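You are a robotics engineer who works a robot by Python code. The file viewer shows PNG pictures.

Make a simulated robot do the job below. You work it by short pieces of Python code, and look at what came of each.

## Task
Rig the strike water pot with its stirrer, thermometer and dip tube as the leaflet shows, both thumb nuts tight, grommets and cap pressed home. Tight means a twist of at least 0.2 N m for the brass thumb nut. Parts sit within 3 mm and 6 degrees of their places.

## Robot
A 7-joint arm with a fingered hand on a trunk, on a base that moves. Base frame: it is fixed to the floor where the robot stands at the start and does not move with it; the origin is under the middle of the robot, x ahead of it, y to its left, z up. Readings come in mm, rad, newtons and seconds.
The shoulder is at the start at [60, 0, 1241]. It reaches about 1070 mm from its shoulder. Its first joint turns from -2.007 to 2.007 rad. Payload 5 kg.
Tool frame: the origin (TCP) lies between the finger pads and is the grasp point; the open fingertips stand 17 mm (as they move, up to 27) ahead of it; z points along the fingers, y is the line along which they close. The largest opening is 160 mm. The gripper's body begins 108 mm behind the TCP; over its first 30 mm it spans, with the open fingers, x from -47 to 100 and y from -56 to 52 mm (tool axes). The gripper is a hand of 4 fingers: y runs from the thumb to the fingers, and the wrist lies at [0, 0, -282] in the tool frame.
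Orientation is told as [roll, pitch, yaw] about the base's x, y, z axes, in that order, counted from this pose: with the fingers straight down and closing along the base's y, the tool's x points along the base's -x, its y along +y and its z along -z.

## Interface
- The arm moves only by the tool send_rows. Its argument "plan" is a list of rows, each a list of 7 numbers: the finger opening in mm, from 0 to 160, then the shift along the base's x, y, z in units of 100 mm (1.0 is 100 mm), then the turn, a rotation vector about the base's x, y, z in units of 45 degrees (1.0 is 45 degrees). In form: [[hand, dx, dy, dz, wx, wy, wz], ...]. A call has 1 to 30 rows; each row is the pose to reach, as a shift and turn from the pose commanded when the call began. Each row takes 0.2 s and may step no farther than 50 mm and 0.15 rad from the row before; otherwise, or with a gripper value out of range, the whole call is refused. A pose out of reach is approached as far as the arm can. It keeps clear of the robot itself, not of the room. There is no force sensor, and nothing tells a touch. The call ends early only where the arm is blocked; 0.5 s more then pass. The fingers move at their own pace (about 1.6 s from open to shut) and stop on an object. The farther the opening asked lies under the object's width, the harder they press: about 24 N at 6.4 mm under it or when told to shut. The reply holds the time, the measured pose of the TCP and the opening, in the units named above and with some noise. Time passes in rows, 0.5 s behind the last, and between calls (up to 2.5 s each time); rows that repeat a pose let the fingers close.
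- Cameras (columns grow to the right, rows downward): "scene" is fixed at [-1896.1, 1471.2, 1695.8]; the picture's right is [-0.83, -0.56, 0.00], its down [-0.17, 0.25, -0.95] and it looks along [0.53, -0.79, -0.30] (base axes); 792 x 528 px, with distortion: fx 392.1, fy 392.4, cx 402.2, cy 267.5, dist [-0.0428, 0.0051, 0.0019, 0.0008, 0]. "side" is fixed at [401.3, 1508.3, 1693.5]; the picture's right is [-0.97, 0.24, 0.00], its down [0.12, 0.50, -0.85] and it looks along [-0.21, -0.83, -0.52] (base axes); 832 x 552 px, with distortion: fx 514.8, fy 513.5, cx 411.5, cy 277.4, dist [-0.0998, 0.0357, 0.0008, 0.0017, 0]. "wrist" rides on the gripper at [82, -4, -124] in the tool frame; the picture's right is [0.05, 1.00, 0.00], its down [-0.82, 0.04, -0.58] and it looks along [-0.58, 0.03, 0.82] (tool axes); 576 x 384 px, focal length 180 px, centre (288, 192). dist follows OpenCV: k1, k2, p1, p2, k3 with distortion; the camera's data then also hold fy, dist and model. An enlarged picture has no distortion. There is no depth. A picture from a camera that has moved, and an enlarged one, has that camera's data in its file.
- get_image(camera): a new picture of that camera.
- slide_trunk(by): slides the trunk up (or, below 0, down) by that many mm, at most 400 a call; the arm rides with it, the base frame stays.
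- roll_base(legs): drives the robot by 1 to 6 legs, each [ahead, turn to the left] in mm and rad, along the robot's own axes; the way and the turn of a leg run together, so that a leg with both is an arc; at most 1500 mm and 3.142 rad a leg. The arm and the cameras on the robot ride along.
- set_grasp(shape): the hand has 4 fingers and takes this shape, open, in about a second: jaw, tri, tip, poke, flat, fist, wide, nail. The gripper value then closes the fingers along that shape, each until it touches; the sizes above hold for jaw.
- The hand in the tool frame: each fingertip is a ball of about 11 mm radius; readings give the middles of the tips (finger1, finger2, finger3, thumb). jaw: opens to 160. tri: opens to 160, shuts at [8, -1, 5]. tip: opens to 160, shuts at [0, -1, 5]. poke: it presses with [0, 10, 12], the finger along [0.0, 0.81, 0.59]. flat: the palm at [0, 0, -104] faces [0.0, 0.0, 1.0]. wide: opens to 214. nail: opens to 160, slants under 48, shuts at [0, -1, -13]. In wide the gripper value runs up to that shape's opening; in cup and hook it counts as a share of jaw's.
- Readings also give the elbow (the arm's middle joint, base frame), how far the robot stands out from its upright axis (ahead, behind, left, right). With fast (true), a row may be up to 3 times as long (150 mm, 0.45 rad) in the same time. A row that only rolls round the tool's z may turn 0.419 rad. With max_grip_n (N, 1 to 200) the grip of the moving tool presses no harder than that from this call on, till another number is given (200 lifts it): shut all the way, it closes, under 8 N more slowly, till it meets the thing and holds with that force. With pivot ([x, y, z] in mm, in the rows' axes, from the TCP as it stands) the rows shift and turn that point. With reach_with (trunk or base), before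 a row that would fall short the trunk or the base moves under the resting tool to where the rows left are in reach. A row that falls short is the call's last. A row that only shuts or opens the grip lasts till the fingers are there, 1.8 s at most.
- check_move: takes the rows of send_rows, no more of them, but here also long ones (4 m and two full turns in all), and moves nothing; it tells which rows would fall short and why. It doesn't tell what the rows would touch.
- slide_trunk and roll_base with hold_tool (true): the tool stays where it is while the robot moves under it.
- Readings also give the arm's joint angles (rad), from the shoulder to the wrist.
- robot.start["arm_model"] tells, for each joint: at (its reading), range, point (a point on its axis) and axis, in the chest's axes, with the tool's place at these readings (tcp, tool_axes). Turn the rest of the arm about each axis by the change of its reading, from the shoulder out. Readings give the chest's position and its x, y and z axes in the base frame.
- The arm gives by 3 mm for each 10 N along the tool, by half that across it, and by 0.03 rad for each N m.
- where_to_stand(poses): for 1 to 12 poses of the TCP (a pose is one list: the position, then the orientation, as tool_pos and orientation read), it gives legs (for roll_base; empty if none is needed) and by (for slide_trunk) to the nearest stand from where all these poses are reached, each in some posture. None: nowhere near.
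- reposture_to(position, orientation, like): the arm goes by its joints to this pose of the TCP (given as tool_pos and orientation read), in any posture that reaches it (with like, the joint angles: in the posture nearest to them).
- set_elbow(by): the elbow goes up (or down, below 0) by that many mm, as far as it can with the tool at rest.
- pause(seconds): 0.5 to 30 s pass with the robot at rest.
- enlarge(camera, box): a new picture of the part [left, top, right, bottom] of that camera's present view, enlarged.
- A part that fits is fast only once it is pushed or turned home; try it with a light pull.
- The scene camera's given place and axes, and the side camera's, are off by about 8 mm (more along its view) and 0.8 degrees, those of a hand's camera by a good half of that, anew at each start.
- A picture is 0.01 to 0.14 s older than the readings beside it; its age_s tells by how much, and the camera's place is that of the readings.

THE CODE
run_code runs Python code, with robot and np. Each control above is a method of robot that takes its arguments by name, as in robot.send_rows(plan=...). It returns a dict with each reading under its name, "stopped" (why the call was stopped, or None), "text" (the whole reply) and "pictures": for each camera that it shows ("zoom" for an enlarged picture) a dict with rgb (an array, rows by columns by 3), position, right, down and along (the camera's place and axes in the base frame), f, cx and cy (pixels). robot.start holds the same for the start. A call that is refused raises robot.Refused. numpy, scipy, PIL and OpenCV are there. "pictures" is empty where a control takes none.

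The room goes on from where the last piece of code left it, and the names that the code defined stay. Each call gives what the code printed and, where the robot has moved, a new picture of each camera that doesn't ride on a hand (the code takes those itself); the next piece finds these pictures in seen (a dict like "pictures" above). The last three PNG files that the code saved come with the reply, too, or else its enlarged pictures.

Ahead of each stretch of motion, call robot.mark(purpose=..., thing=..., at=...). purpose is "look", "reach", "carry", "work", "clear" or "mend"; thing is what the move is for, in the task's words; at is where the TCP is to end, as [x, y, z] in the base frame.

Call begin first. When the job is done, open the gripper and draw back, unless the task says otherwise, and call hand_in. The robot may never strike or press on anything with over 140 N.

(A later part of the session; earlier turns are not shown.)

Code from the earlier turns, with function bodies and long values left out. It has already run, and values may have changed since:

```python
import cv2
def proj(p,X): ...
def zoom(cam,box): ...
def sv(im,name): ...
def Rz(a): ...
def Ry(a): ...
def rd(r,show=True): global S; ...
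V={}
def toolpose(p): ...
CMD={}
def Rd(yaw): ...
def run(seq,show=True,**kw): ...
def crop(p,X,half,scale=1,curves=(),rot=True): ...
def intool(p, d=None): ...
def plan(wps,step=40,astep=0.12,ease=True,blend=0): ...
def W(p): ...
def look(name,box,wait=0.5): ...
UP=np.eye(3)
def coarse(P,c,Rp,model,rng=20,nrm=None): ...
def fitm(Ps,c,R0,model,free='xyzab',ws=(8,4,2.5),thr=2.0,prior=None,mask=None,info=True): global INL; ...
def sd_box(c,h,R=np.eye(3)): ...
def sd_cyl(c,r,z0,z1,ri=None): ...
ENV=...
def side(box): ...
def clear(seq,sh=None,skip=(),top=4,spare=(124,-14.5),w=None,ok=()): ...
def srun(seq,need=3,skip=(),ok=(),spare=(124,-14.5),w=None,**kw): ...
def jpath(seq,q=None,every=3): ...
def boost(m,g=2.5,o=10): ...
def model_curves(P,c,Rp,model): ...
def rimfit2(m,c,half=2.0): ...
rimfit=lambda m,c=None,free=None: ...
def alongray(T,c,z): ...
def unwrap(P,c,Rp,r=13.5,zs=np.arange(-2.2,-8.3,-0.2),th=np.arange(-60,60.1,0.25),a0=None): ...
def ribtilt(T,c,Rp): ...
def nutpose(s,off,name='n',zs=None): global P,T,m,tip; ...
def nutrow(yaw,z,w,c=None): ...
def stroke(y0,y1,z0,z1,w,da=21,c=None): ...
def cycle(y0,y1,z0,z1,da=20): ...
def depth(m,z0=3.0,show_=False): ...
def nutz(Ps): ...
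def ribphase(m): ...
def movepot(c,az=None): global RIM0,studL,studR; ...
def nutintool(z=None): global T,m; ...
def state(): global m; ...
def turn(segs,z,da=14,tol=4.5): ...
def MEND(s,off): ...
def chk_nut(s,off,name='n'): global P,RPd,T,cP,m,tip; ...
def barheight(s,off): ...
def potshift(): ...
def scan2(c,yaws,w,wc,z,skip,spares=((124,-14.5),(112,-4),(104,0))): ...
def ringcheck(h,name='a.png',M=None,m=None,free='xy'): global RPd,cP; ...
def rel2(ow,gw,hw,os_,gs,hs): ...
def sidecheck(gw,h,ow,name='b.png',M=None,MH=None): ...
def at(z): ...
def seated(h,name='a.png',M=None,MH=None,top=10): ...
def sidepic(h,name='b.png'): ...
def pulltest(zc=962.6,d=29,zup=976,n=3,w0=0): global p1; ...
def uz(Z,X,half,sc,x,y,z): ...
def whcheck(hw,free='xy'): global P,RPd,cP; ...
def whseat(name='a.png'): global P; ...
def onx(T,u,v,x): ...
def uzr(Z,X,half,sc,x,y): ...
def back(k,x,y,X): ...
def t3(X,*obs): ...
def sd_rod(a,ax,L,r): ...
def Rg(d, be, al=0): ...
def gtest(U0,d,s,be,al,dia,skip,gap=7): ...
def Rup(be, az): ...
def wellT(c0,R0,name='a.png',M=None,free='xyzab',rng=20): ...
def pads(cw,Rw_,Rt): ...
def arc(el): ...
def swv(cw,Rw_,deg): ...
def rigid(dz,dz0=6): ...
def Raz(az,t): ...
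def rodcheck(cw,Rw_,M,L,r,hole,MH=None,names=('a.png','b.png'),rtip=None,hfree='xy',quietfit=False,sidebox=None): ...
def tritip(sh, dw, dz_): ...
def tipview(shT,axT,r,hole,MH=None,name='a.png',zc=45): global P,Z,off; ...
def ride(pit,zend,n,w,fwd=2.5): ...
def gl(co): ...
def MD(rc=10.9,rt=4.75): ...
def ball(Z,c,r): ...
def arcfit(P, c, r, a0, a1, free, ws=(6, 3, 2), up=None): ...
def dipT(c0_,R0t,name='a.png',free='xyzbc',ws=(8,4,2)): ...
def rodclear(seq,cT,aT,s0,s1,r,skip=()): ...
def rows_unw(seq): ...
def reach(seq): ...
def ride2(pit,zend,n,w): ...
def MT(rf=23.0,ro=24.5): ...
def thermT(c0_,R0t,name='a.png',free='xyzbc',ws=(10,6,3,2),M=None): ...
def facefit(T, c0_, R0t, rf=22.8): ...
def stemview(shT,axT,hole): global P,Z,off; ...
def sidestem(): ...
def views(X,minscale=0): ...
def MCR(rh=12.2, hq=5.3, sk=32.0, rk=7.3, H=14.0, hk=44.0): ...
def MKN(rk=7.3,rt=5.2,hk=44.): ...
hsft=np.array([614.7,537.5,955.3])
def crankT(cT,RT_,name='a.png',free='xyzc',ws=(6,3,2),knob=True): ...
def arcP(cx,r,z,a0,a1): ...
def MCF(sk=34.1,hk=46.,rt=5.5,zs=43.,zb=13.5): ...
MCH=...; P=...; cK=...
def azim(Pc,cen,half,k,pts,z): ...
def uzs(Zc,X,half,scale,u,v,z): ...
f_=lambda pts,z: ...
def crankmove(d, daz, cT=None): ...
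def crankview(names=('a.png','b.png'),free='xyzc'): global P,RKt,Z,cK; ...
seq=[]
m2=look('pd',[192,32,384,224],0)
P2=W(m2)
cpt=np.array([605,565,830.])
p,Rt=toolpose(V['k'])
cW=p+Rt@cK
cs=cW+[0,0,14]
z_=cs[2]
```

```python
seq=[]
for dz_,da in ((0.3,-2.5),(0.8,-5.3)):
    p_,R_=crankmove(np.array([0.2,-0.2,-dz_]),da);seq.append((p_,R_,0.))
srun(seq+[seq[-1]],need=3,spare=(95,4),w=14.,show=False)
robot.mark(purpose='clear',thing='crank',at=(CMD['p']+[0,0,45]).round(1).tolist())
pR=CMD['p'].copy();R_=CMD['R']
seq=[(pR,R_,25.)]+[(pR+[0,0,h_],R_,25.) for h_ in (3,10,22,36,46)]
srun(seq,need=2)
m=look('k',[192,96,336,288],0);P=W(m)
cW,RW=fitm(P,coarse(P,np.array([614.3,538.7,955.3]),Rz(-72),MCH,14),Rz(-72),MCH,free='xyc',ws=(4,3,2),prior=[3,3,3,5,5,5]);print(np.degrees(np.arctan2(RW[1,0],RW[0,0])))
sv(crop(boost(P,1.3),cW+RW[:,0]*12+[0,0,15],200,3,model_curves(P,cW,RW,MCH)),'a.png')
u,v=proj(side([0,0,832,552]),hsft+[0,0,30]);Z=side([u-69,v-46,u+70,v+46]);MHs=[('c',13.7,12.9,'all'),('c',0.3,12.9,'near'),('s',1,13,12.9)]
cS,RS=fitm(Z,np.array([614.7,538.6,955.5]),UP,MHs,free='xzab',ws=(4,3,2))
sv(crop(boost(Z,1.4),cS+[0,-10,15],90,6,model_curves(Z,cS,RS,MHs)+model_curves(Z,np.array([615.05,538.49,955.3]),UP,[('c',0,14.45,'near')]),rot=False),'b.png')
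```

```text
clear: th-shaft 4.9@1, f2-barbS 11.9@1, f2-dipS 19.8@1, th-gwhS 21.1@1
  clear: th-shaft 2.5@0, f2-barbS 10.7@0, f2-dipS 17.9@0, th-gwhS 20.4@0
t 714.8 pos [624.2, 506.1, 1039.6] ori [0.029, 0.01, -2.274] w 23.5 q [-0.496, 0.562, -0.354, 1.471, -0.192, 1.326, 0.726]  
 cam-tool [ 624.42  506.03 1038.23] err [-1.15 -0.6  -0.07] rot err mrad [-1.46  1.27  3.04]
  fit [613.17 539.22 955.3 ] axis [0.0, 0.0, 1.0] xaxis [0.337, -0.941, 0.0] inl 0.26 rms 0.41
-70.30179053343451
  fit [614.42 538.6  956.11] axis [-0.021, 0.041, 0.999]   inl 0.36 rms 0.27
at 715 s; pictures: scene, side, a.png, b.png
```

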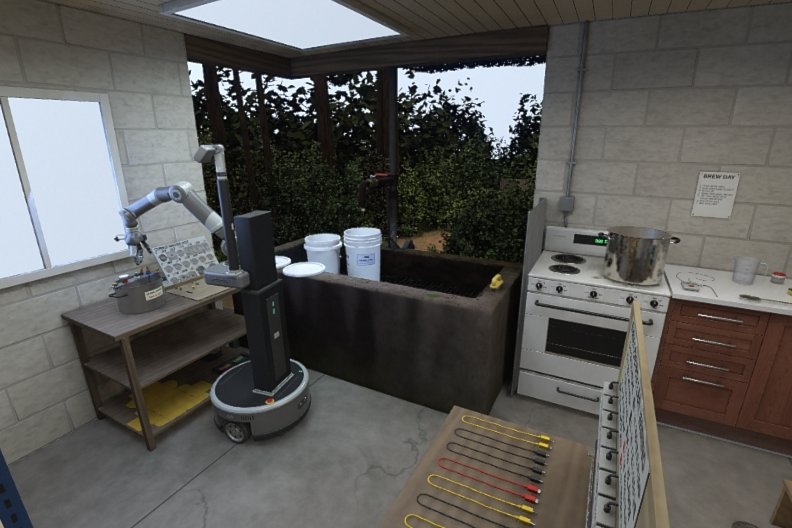

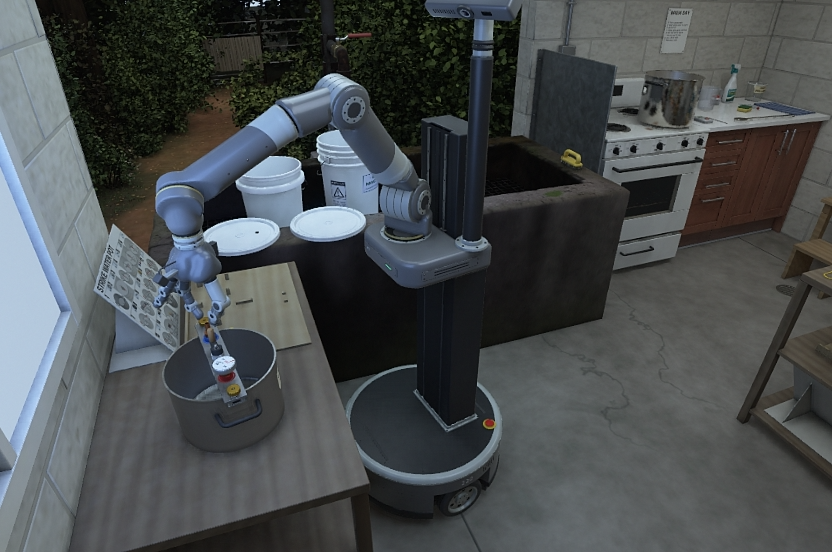

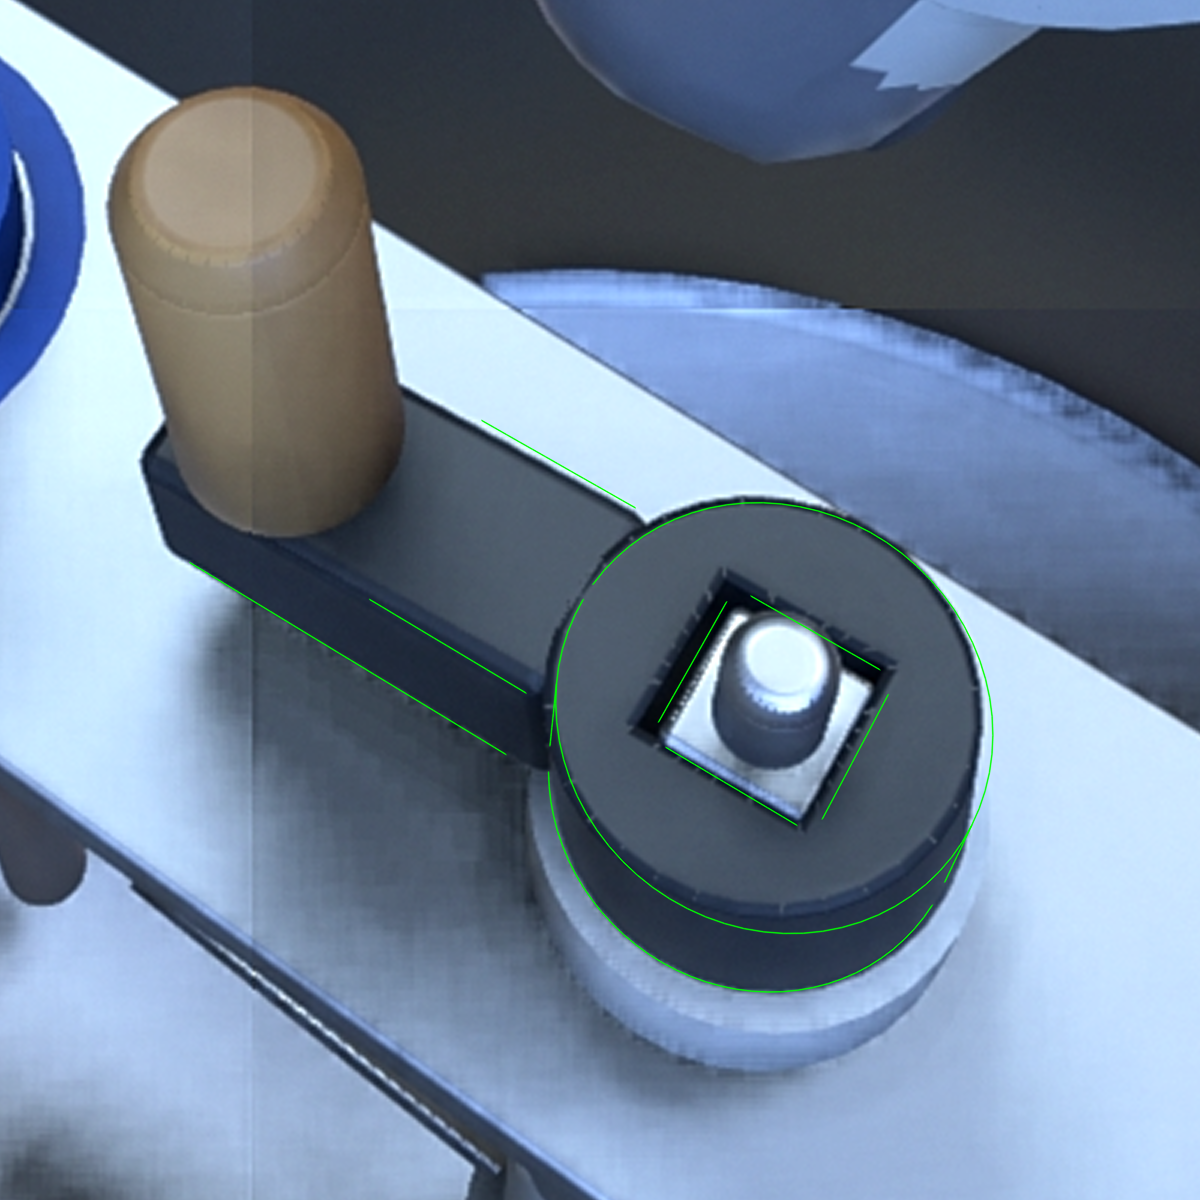

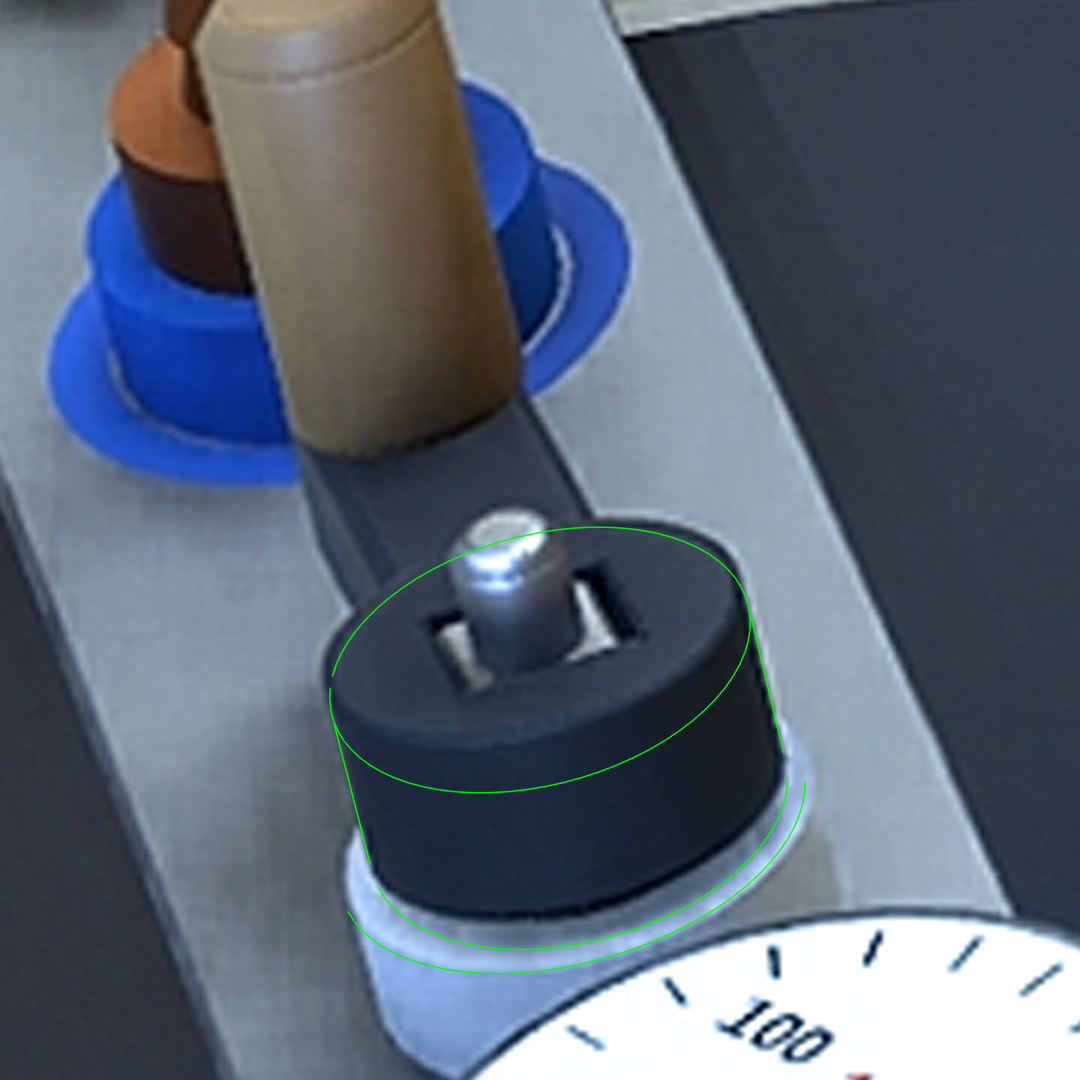

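```python
MRg=[('c',0,14.45,'near'),('c',-10,14.45,'near')]
hW,_=fitm(P,np.array([613.4,539.4,955.3]),UP,MRg,free='xy',ws=(5,3,2));hS=np.array([615.05,538.49,955.3]);hS,_=fitm(Z,hS,UP,[('c',0,14.45,'near'),('s',-9,-1,14.45)],free='xy',ws=(2,2));off=hS-hW
Zs=dict(Z);Zs['position']=Z['position']-off
R0c=Rz(-71)@Ry(4)
cW,RW=fitm(P,hW+[-0.3,0,1.3],R0c,MCF(),free='xyzabc',ws=(8,5,3,2),prior=[3,3,3,5,5,5])
MHs2=MHs+[('l',(13,s*6.8,13.4),(24,s*6.8,13.4)) for s in(1,-1)]+[arcP(34.1,7.45,13.5,130,230),arcP(34.1,7.45,43,130,230)]
c2,R2=fitm(Zs,cW,RW,MHs2,free='xzab',ws=(6,4,3,2),prior=[3,3,3,5,5,5])
for c_,R_ in((cW,RW),(c2,R2)): print((c_-hW).round(2),'tilt',np.degrees(np.arccos(R_[2,2])).round(1),'az',np.degrees(np.arctan2(R_[1,0],R_[0,0])).round(1))
a=crop(boost(P,1.3),cW+RW[:,0]*14+[0,0,17],220,2,model_curves(P,cW,RW,MCF())+model_curves(P,hW,UP,MRg))
b=crop(boost(Zs,1.4),c2+[0,-10,20],88,5,model_curves(Zs,c2,R2,MHs2)+model_curves(Zs,hW,UP,[('c',0,14.45,'near')]),rot=False)
sv(np.hstack([a,b]),'a.png')
Zc=zoom('scene',[0,0,792,528]);u2,v2=proj(Zc,[618,525,965]);Zc=zoom('scene',[u2-33,v2-22,u2+33,v2+22]);sv(cv2.resize(boost(Zc,1.3)['rgb'][130:400,220:600],None,fx=4,fy=4,interpolation=cv2.INTER_CUBIC),'b.png')
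```

```text
fit [613.48 539.92 955.3 ] axis [0.0, 0.0, 1.0]   inl 0.60 rms 0.23
  fit [614.59 538.71 955.3 ] axis [0.0, 0.0, 1.0]   inl 0.74 rms 0.16
  fit [613.3  539.74 956.34] axis [0.018, -0.089, 0.996] xaxis [0.312, -0.946, -0.09] inl 0.53 rms 0.31
  fit [613.39 539.74 957.15] axis [0.003, -0.087, 0.996]   inl 0.48 rms 0.38
[-0.17 -0.18  1.04] tilt 5.2 az -71.8
[-0.08 -0.18  1.85] tilt 5.0 az -71.7
at 715 s; pictures: a.png, b.png
```

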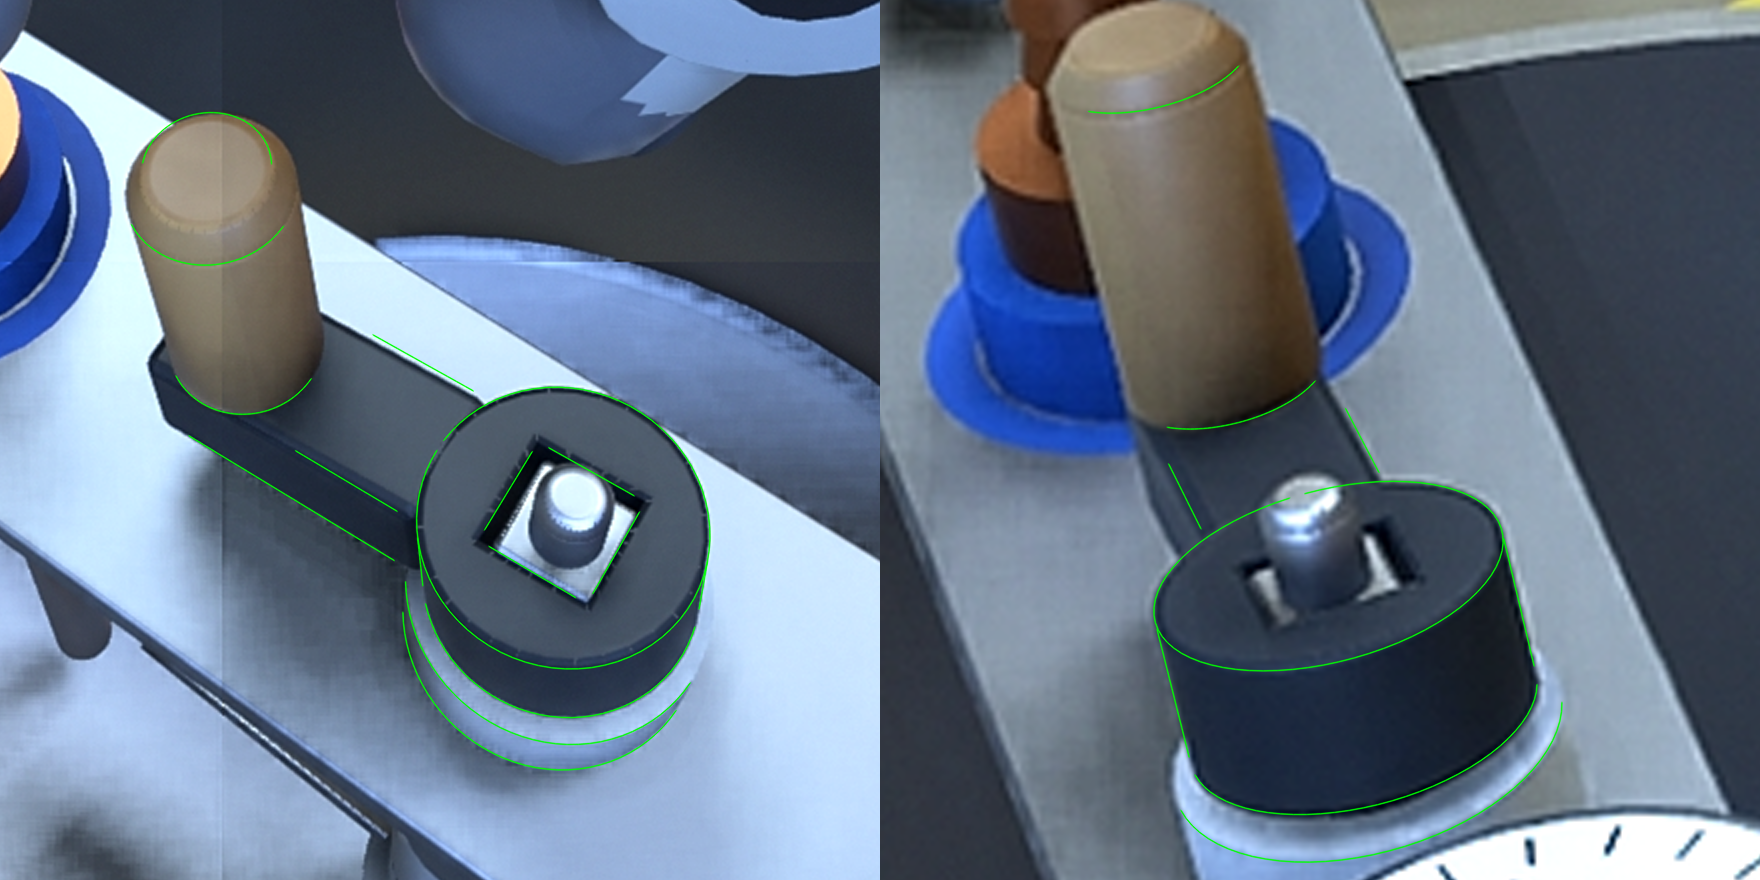

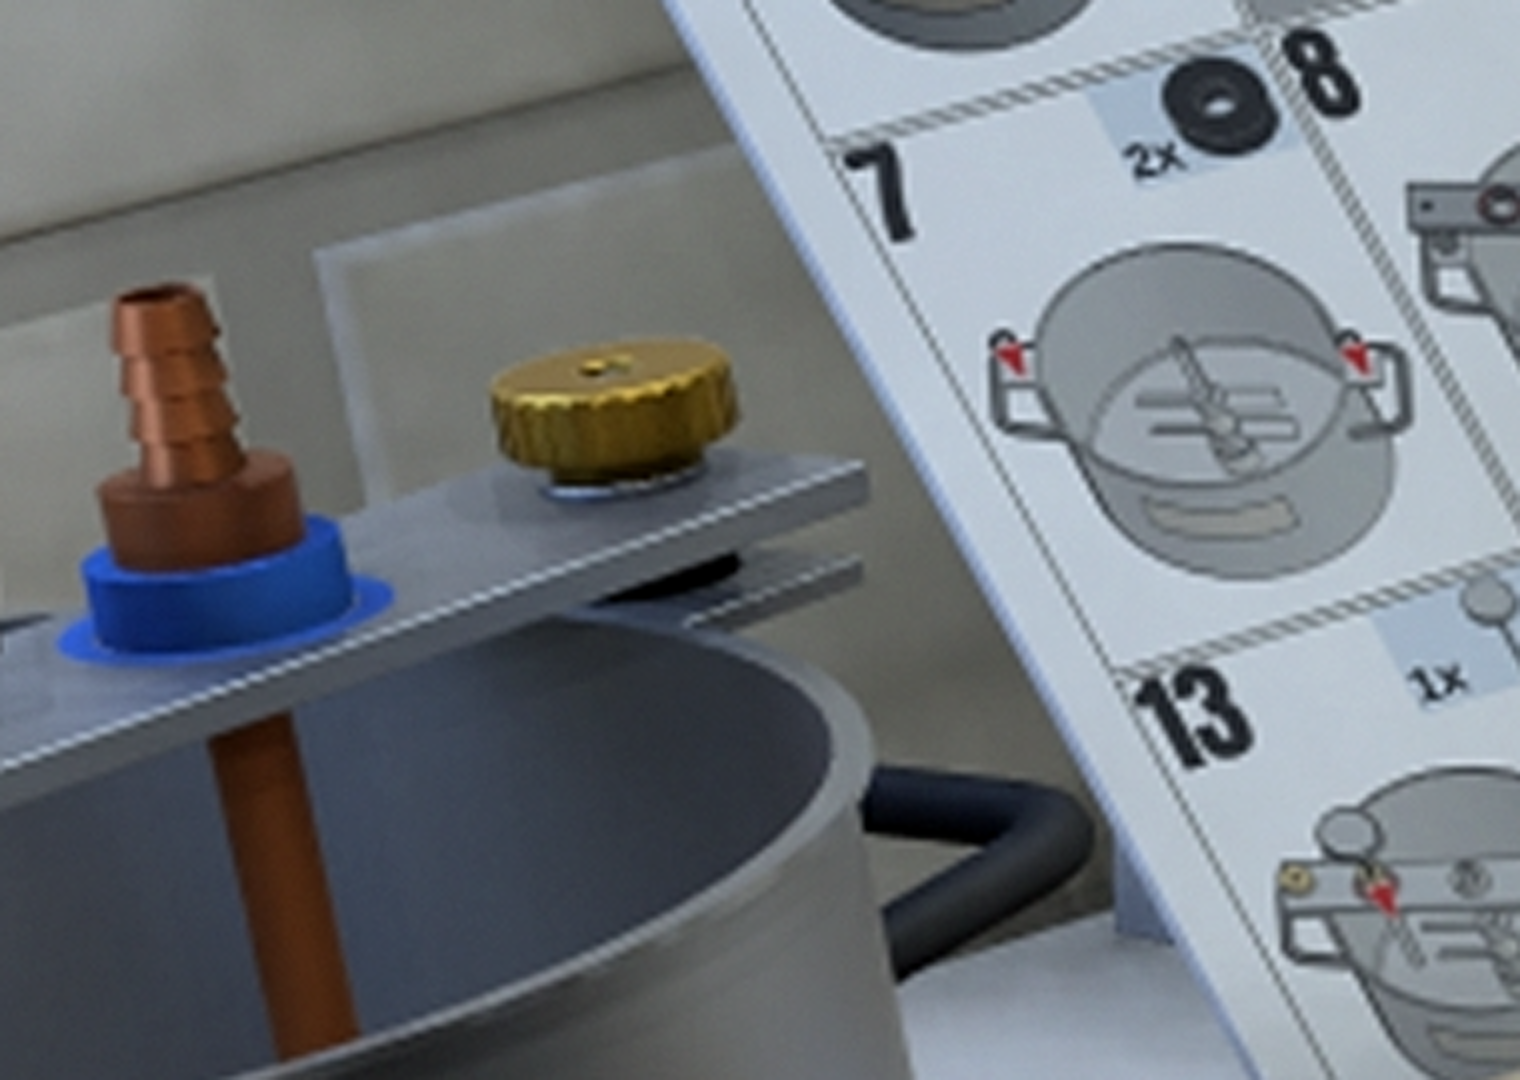

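```python
def MCP(r=10.3,H=14.5,rt=8.6,hc=12.6): return [('c',H,rt,'all'),('c',0,r,'near'),('s',0.5,hc-1,r)]
ims=[]
for k in ('r1','tA'):
    P_=W(V[k]);c_,_=fitm(P_,coarse(P_,np.array([631,204,768.6]),UP,MCP(),25),UP,MCP(),free='xy',ws=(4,3,2))
    sc=P_['f']/np.linalg.norm(c_-P_['position']);ims.append(cv2.resize(crop(boost(P_,1.1),c_+[0,0,7],sc*17,400/(sc*17),model_curves(P_,c_,UP,MCP()+[('c',12.6,10.3,'near')])),(800,800)))
    if k=='r1': capC=c_
sv(np.hstack(ims),'a.png')
hubS=np.array([614.4,538.7,955.3]);Rk=Rz(-71.7)
ENV['hubS']=sd_cyl(hubS,12.9,955,971.7);ENV['armS']=sd_box(hubS+Rk[:,0]*22+[0,0,6.5],[20,7,8],Rk);ENV['knobS']=sd_cyl(hubS+Rk[:,0]*36.5,9.5,965,999.5)
for yw in (200,215,230,245,260,275,290):
    R=Rd(yw);p=capC+[0,0,16.9]-R@np.array([0,-1.2,0]);print(yw,end='');clear([(p,R,32.)],skip=('cap','board','table'),top=2);clear([(p,R,20.)],spare=(95,4),skip=('cap','table'),top=3)
for yw in (250,270,288):
    R=Rd(yw);p=hubS+[0,0,15.5+16.9];print('pot',yw,end='');clear([(p,R,20.)],spare=(95,4),skip=('shaft',),top=3);clear([(p,R,36.)],skip=('shaft',),top=3);clear([(p+[0,0,7],R,0.)],spare=(95,4),skip=('shaft',),top=3)
```

```text
fit [631.52 204.49 768.6 ] axis [0.0, 0.0, 1.0]   inl 0.32 rms 0.33
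  fit [634.39 203.1  768.6 ] axis [0.0, 0.0, 1.0]   inl 0.45 rms 0.34
200  clear: f2-crC 10.6@0, th-sup1 18.9@0
  clear: f2-board -0.1@0, th-board 0.9@0, f3-board 1.9@0
215  clear: f2-crC 8.0@0, th-sup1 18.7@0
  clear: f2-board -0.1@0, th-board 0.9@0, f3-board 1.9@0
230  clear: f1-crA 5.8@0, f1-rail 6.4@0
  clear: f1-crA -6.3@0, f2-board -0.1@0, th-board 0.9@0
245  clear: f1-rail -4.3@0, f1-crA 16.3@0
  clear: f2-board -0.1@0, th-board 0.9@0, f3-board 1.9@0
260  clear: f1-rail -4.6@0, f3-rail 3.2@0
  clear: f3-crA -12.7@0, f2-board -0.1@0, th-board 0.9@0
275  clear: f1-rail -4.6@0, f3-rail -4.6@0
  clear: f2-board -0.1@0, th-board 0.9@0, f3-board 1.9@0
290  clear: f3-rail -4.6@0, f1-rail 1.7@0
  clear: f1-crB -1.9@0, f2-board -0.1@0, th-board 0.9@0
pot 250  clear: f2-hubS 1.6@0, th-hubS 3.4@0, f2-armS 4.0@0
  clear: f2-hubS 7.5@0, f2-armS 8.4@0, f2-knobS 8.7@0
  clear: f2-hubS 6.0@0, th-hubS 7.0@0, f2-armS 7.9@0
pot 270  clear: f2-hubS 1.6@0, th-hubS 3.4@0, f2-armS 6.2@0
  clear: f2-hubS 7.5@0, th-hubS 9.3@0, f2-armS 12.3@0
  clear: f2-hubS 6.0@0, th-hubS 7.0@0, f2-armS 8.1@0
pot 288  clear: f2-hubS 1.6@0, th-hubS 3.4@0, f2-armS 7.1@0
  clear: f2-hubS 7.5@0, th-hubS 9.3@0, f2-armS 13.6@0
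  clear: f2-hubS 6.0@0, th-hubS 7.0@0, f2-armS 8.3@0
at 715 s; pictures: a.png
```

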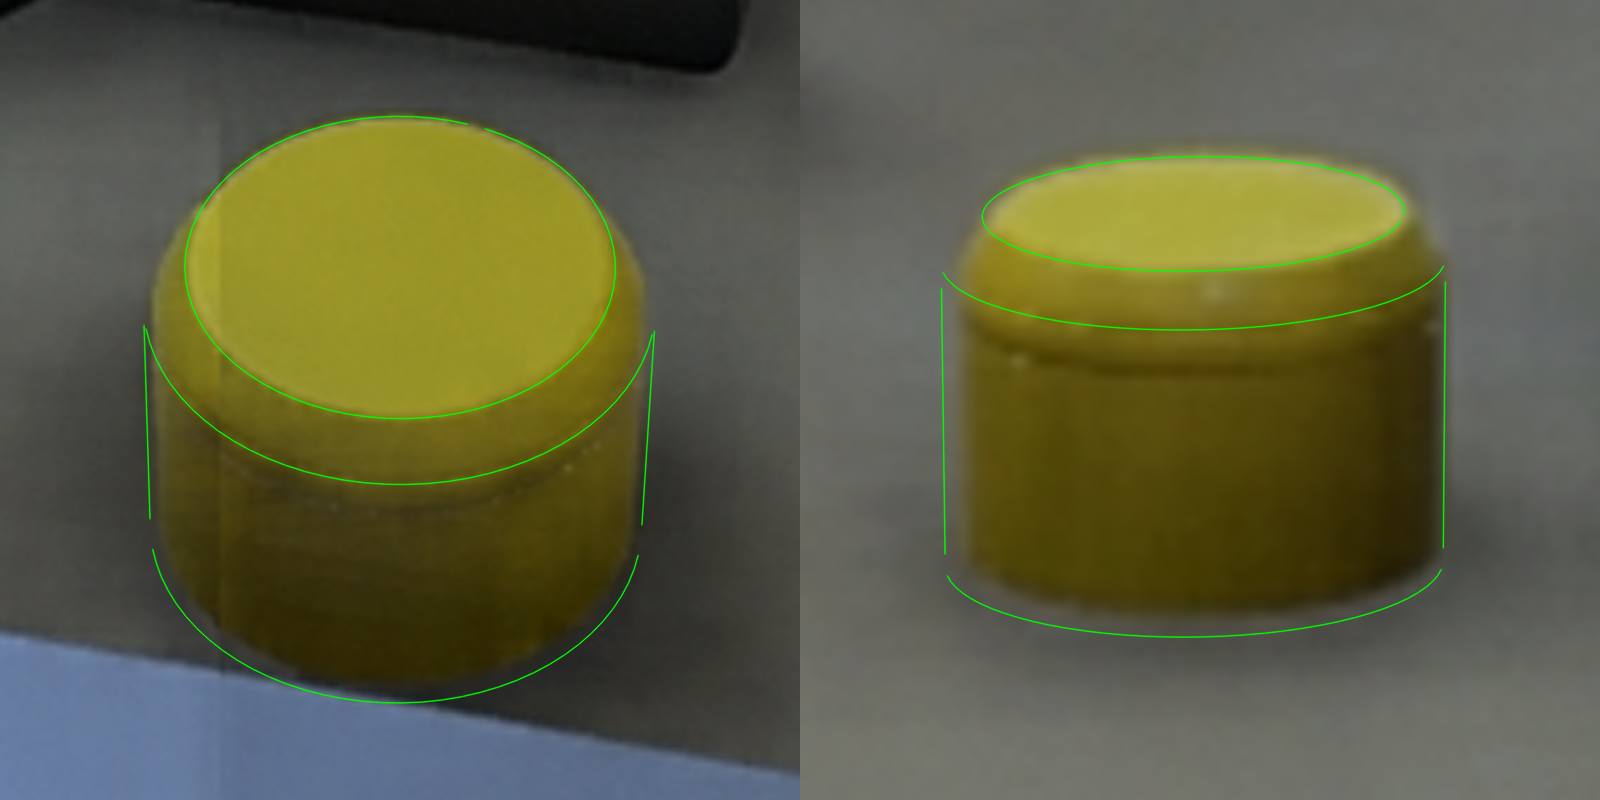

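```python
Z0=side([0,0,832,552])
u,v=proj(Z0,capC+[0,0,7]);Zc=side([u-69,v-46,u+70,v+46])
a=crop(boost(Zc,1.2),capC+[0,0,7],110,4,model_curves(Zc,capC,UP,MCP(10,14,8.4,12)),rot=False)
u,v=proj(Z0,hubS+[0,0,20]);Zs=side([u-69,v-46,u+70,v+46])
b=crop(boost(Zs,1.2),hubS+[0,0,20],110,4,[],rot=False)
sv(np.hstack([a,b]),'a.png')
sv(np.asarray(Z0['rgb']),'b.png')
import os
print([f for f in os.listdir('.') if f.endswith('.png')][:100])
print(S['tool_pos'],S['orientation'],S['joint angles'])
```

```text
['a.png', 'c.png', 'b.png']
[624.2, 506.1, 1039.6] [0.029, 0.01, -2.274] [-0.496, 0.562, -0.354, 1.471, -0.192, 1.326, 0.726]
at 715 s; pictures: a.png, b.png
```

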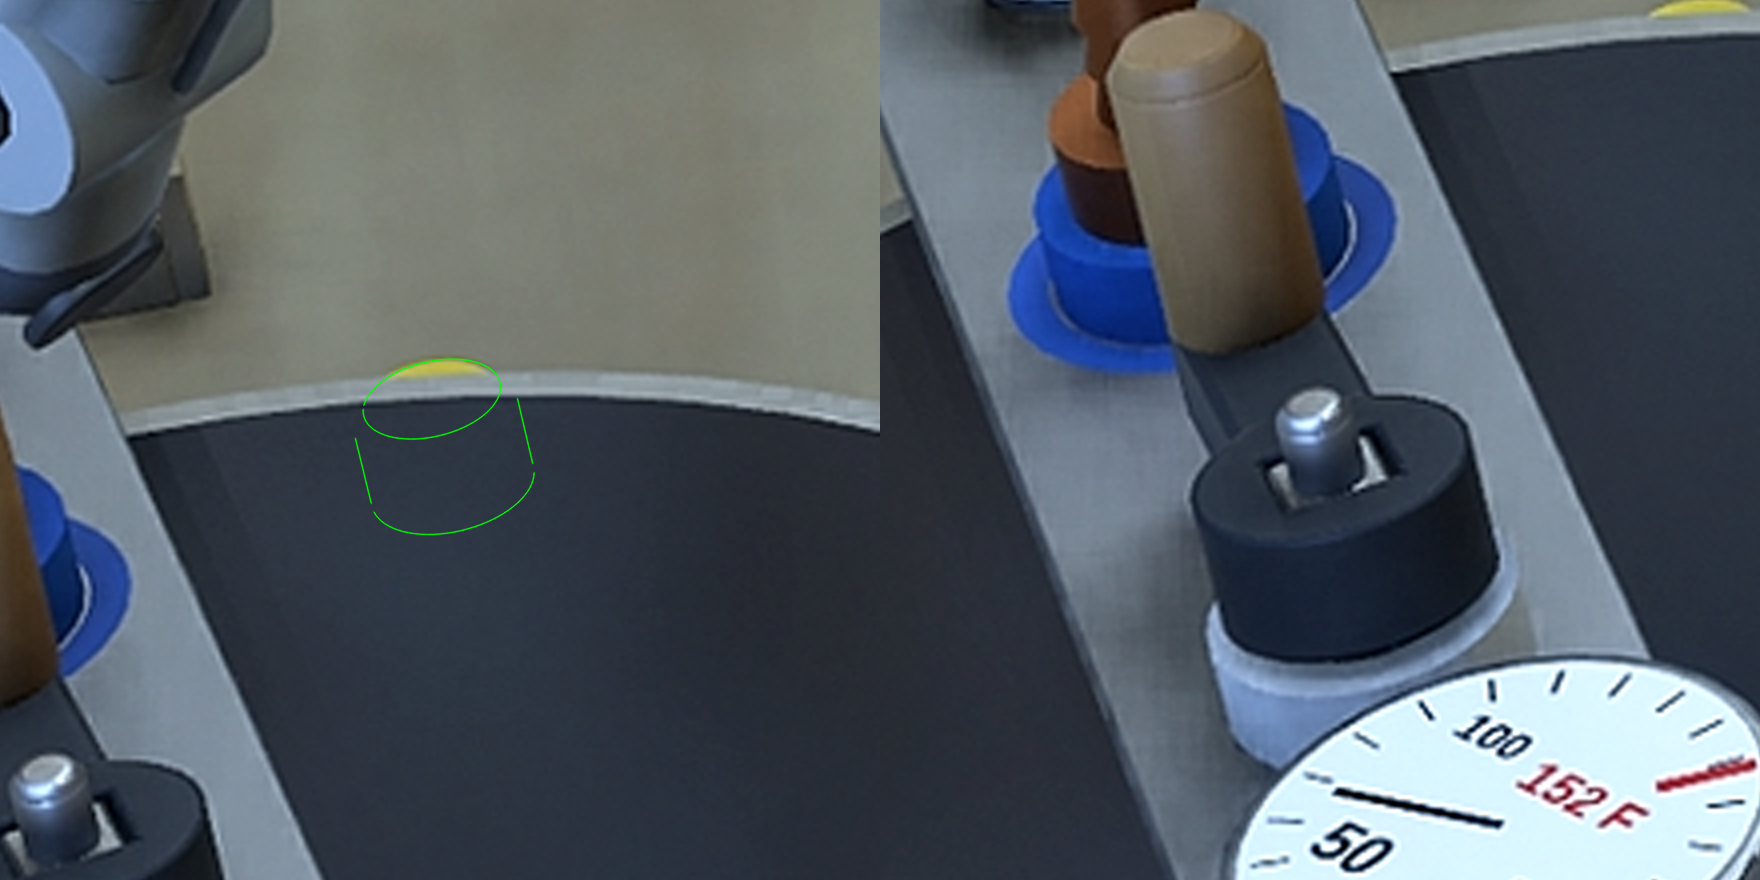

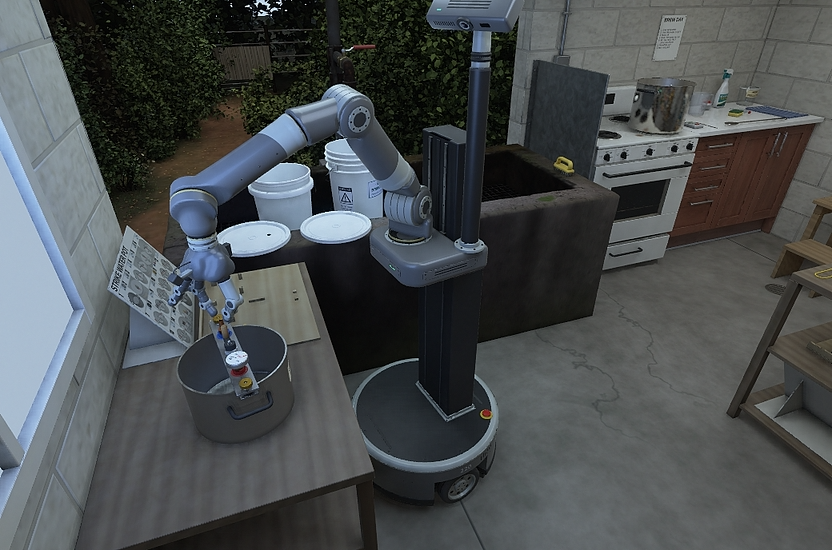

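```python
Rg=Rd(208)
pg=capC-Rg@np.array([0,-1.2,0]);pg[2]=785.5
seq=plan([([628,400,1045],Rd(222),32),([631,270,1000],Rd(214),32),(pg+[0,0,110],Rg,32),(pg+[0,0,32],Rg,32)],step=42,blend=45)
print(len(seq));clear(seq,top=6);reach(seq);jpath(seq)
sq2=[(pg+[0,0,h],Rg,32) for h in (20,10,5,0)]
clear(sq2,top=6)
for yaw in (200,204,208,212,216):
    R_=Rd(yaw);p_=capC-R_@np.array([0,-1.2,0]);p_[2]=785.5
    print(yaw);clear([(p_,R_,32)],top=4,skip=('cap','board'));clear([(p_,R_,20)],top=4,skip=('cap','board'),spare=(95,4));clear([(p_,R_,20)],top=4,skip=('cap','board'),spare=(110,-5))
```

```text
13
  clear: f2-cap 22.9@12, th-cap 23.9@12, th-knobS 25.1@0, f2-crC 29.6@12, f2-knobS 34.0@0, f1-crC 52.2@12
every row is in reach
fingertips at the last pose, as now bent (base frame): [[713.0, 113.0, 826.0], [642.0, 182.0, 810.0], [663.0, 79.0, 832.0], [620.0, 225.0, 814.0]]
[[-0.48  0.55 -0.36  1.5  -0.19  1.32  0.72]
 [-0.35  0.47 -0.42  1.64 -0.14  1.27  0.66]
 [-0.21  0.48 -0.46  1.76 -0.05  1.13  0.6 ]
 [-0.08  0.62 -0.44  1.82  0.12  0.91  0.57]
 [-0.01  0.76 -0.37  1.82  0.25  0.74  0.54]]
  clear: f2-board -0.1@3, th-board 0.9@3, th-cap 5.3@3, f2-cap 5.7@3, f2-table 5.9@3, th-table 6.9@3
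200
  clear: f2-table 5.9@0, th-table 6.9@0, f2-crC 10.6@0, th-sup1 18.9@0
  clear: f2-table 5.9@0, th-table 6.9@0, f3-table 7.9@0, f1-table 7.9@0
  clear: f2-table 5.9@0, th-table 6.9@0, f2-crC 13.8@0, f3-table 16.9@0
204
  clear: f2-table 5.9@0, th-table 6.9@0, f2-crC 9.0@0, th-sup1 18.4@0
  clear: f2-table 5.9@0, th-table 6.9@0, f1-crC 7.8@0, f3-table 7.9@0
  clear: f2-table 5.9@0, th-table 6.9@0, f2-crC 12.5@0, f3-table 16.9@0
208
  clear: f2-table 5.9@0, th-table 6.9@0, f2-crC 8.0@0, th-sup1 18.3@0
  clear: f1-crC 3.9@0, f2-table 5.9@0, th-table 6.9@0, f3-table 7.9@0
  clear: f2-table 5.9@0, th-table 6.9@0, f2-crC 11.8@0, f3-table 16.9@0
212
  clear: f2-table 5.9@0, th-table 6.9@0, f2-crC 7.7@0, th-sup1 18.4@0
  clear: f1-crC 1.7@0, f2-table 5.9@0, th-table 6.9@0, f3-table 7.9@0
  clear: f2-table 5.9@0, th-table 6.9@0, f2-crC 11.6@0, f1-crC 15.8@0
216
  clear: f2-table 5.9@0, th-table 6.9@0, f2-crC 8.2@0, th-sup1 18.9@0
  clear: f1-crA 1.5@0, f1-crC 2.4@0, f2-table 5.9@0, th-table 6.9@0
  clear: f2-table 5.9@0, th-table 6.9@0, f1-crA 10.6@0, f2-crC 11.9@0
at 715 s; pictures: scene, side
```

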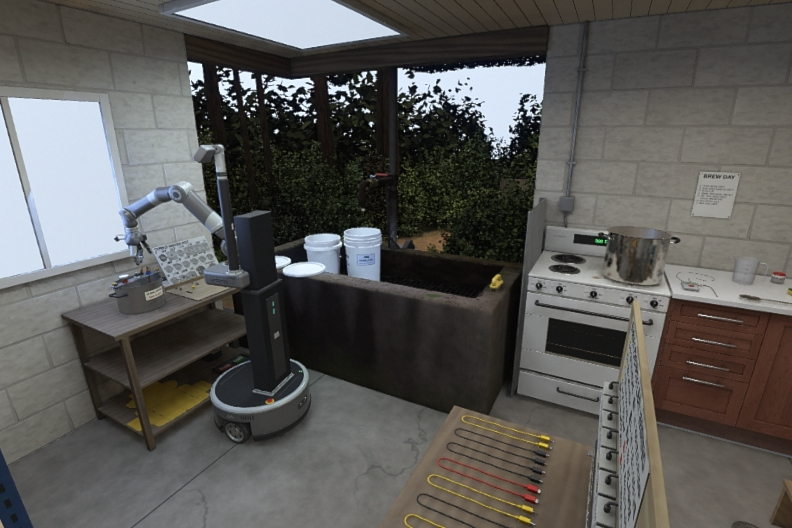

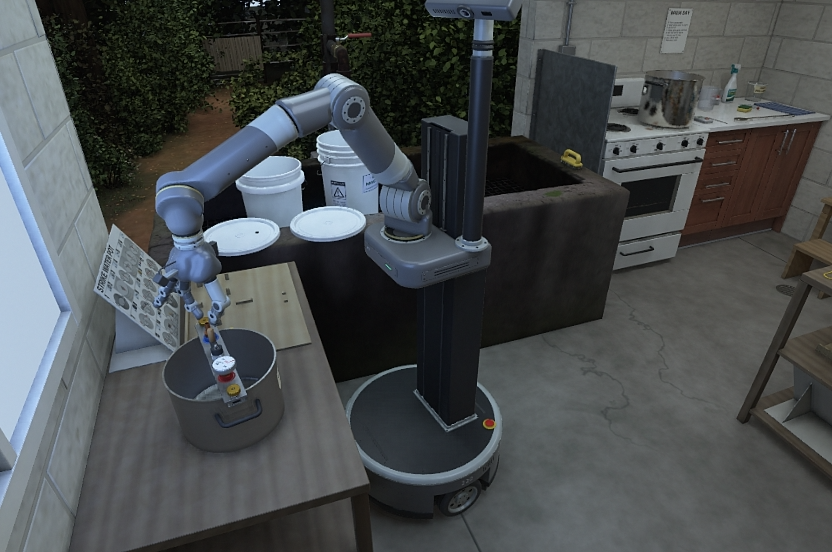

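```python
Rg=Rd(202)
pg=capC-Rg@np.array([0,-1.2,0]);pg[2]=785.5
seq=plan([([628,400,1042],Rd(220),32),([631,270,995],Rd(210),32),(pg+[0,0,110],Rg,32),(pg+[0,0,26],Rg,32)],step=42,blend=45)
robot.mark(purpose='reach',thing='yellow cap',at=pg.round(1).tolist())
srun(seq,need=5)
m=look('c',[216,144,360,288],0);P=W(m);T=intool(m);p,Rt=toolpose(m)
MC=MCP(10,14,8.4,12)
c1,_=fitm(P,coarse(P,capC,UP,MC,14),UP,MC,free='xy',ws=(4,3,2))
print(c1-capC,S['fingertips'],S['width'])
sv(np.hstack([crop(boost(P,1.2),c1+[0,0,7],110,4,model_curves(P,c1,UP,MC)),crop(boost(P,1.2),c1+[0,0,7],110,4,[])]),'a.png')
sv(np.ascontiguousarray(np.rot90(np.asarray(m['rgb']),2)),'b.png')
```

```text
clear: f2-cap 17.8@12, th-cap 18.8@12, th-knobS 24.6@0, f2-board 25.9@12
t 717.9 pos [632.1, 200.7, 812.3] ori [0.001, 0.001, -2.759] w 30.6 q [-0.026, 0.78, -0.396, 1.824, 0.288, 0.735, 0.616]  
 cam-tool [631.56 201.69 812.24] err [-0.41 -1.68  0.74] rot err mrad [ 0.21  0.63 -0.77]
  fit [631.23 206.98 768.6 ] axis [0.0, 0.0, 1.0]   inl 0.39 rms 0.34
[-0.28  2.49  0.  ] [[30.0, 123.4, -14.6], [0.2, 26.9, 7.0], [-30.1, 124.0, -15.1], [0.2, -29.5, 4.0]] 30.6
at 718 s; pictures: scene, side, a.png, b.png
```

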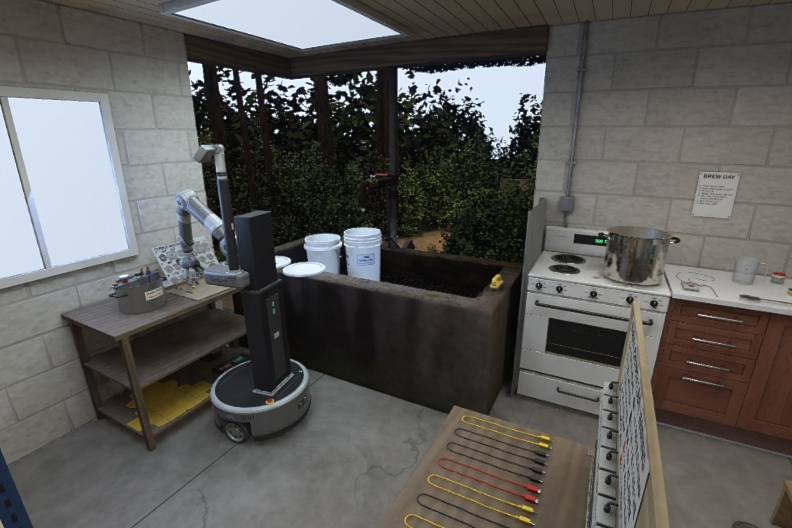

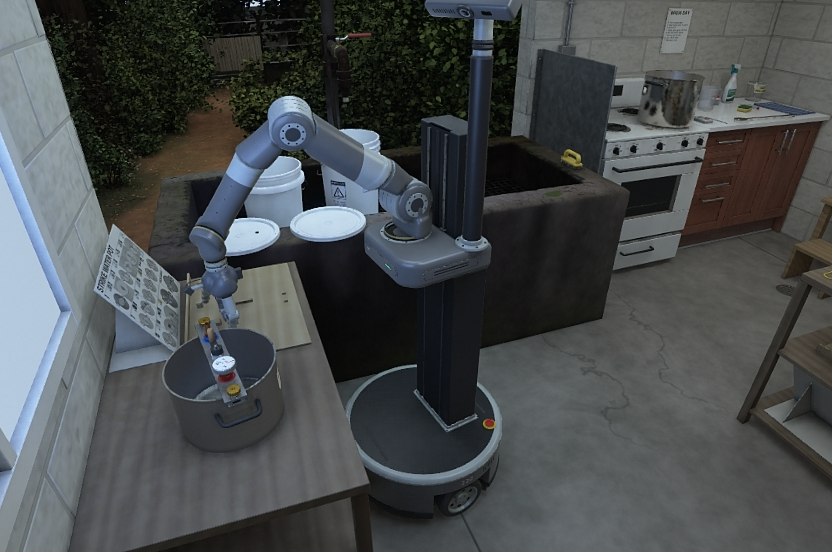

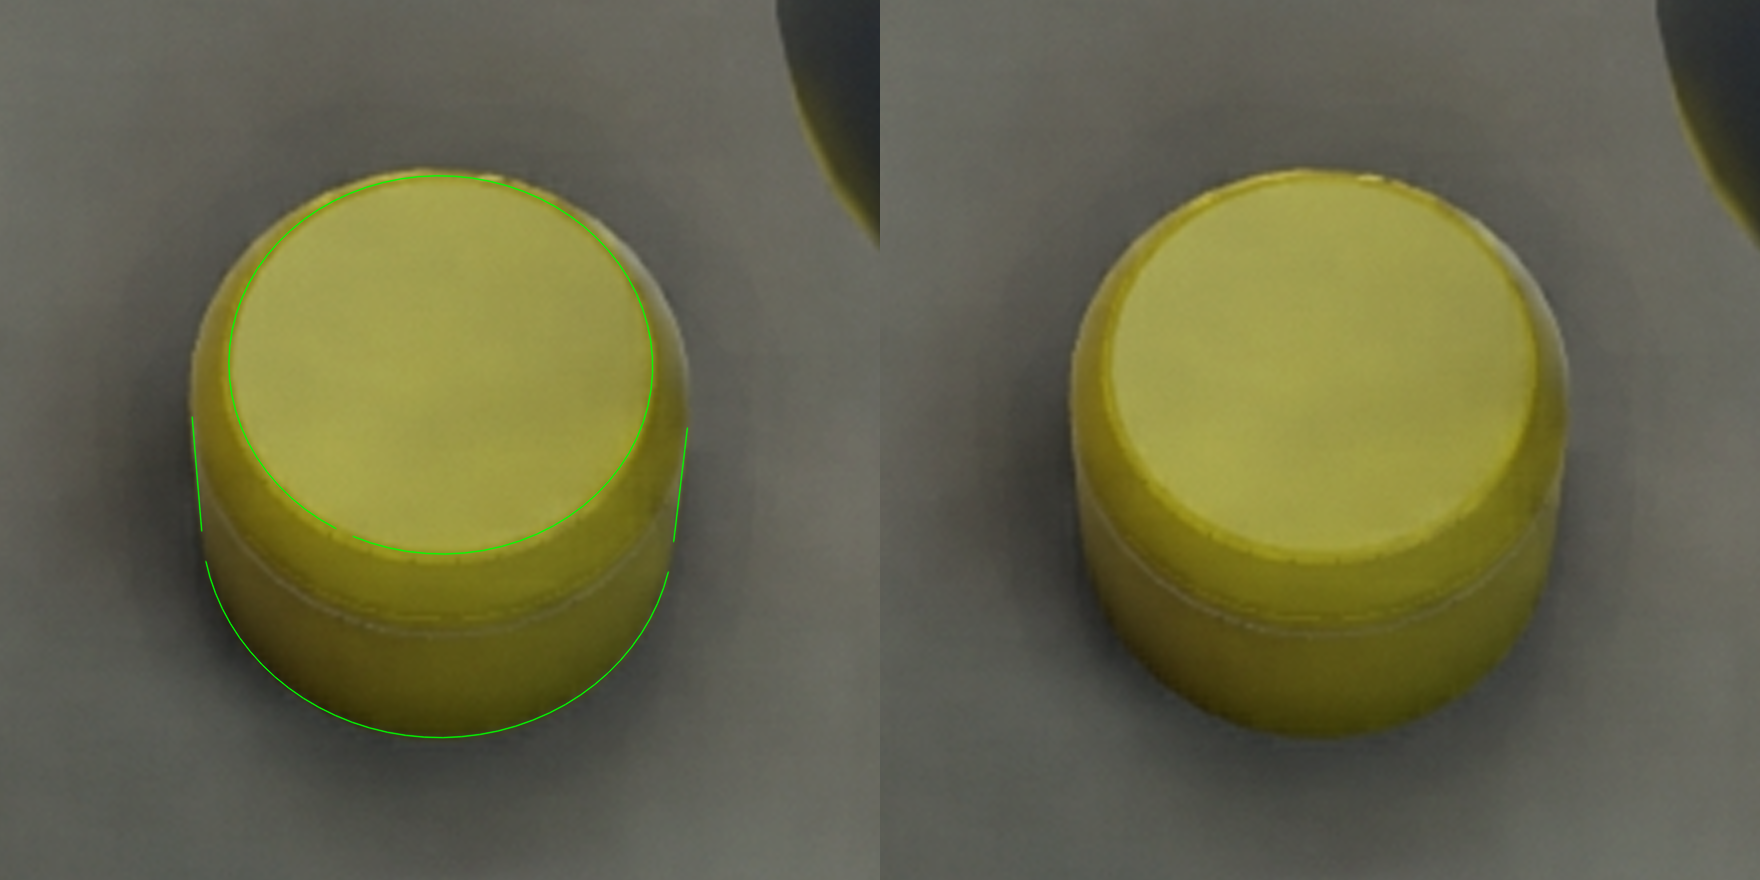

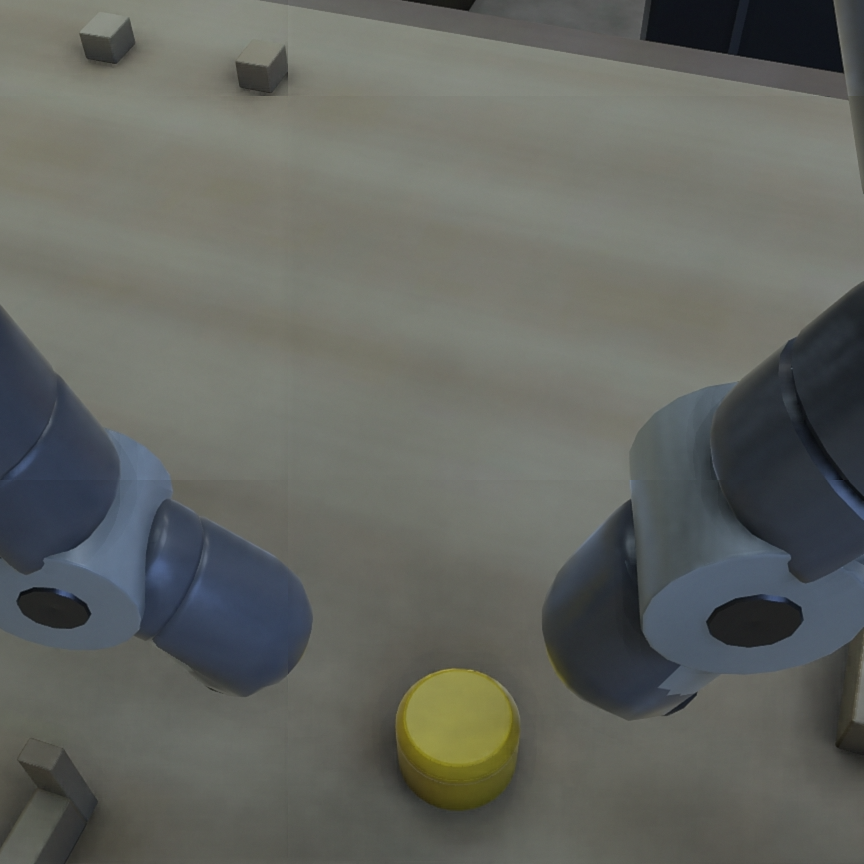

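```python
mA=m;pA=p.copy()
err=p-CMD['p']
tg=c1-Rg@np.array([0,-1.3,0])-err;print(tg)
z0=CMD['p'][2]
seq=[(np.r_[CMD['p'][:2]*0.4+tg[:2]*0.6,z0-4],Rg,32),(np.r_[tg[:2],z0-11],Rg,32),(np.r_[tg[:2],z0-18],Rg,31),(np.r_[tg[:2],789.5],Rg,29)]
run(seq)
m=look('c',[216,144,360,288],0);P=W(m);T=intool(m);p,Rt=toolpose(m)
c2,_=fitm(P,c1,UP,MC,free='xy',ws=(6,4,3,2))
c3,_=fitm([W(mA),P],c2,UP,MC,free='xyz',ws=(4,3,2))
print('in tool',Rt.T@(c2-p),Rt.T@(c3-p),S['fingertips'],S['width'])
sv(np.hstack([crop(boost(P,1.2),c2+[0,0,7],220,2,model_curves(P,c2,UP,MC)),crop(boost(P,1.2),c2+[0,0,7],110,4,model_curves(P,c2,UP,[('c',9,10,'near'),('c',10,10,'near')]))]),'a.png')
```

```text
[632.13 207.45 767.86]
t 719.1 pos [631.3, 206.3, 789.4] ori [0.001, 0.001, -2.759] w 28.5 q [-0.021, 0.826, -0.374, 1.815, 0.321, 0.691, 0.621]  
 cam-tool [632.3  207.63 789.14] err [ 0.17  0.18 -0.36] rot err mrad [-0.32 -0.92  0.49]
  fit [631.77 206.58 768.6 ] axis [0.0, 0.0, 1.0]   inl 0.50 rms 0.30
  fit [631.98 206.68 769.03] axis [0.0, 0.0, 1.0]   inl 0.32 rms 0.31
in tool [-0.9   0.77 20.54] [-0.67  0.75 20.11] [[30.0, 123.4, -14.6], [-0.3, 25.0, 6.1], [-30.1, 124.0, -15.1], [-0.1, -26.6, 3.9]] 28.5
at 719 s; pictures: scene, side, a.png
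```

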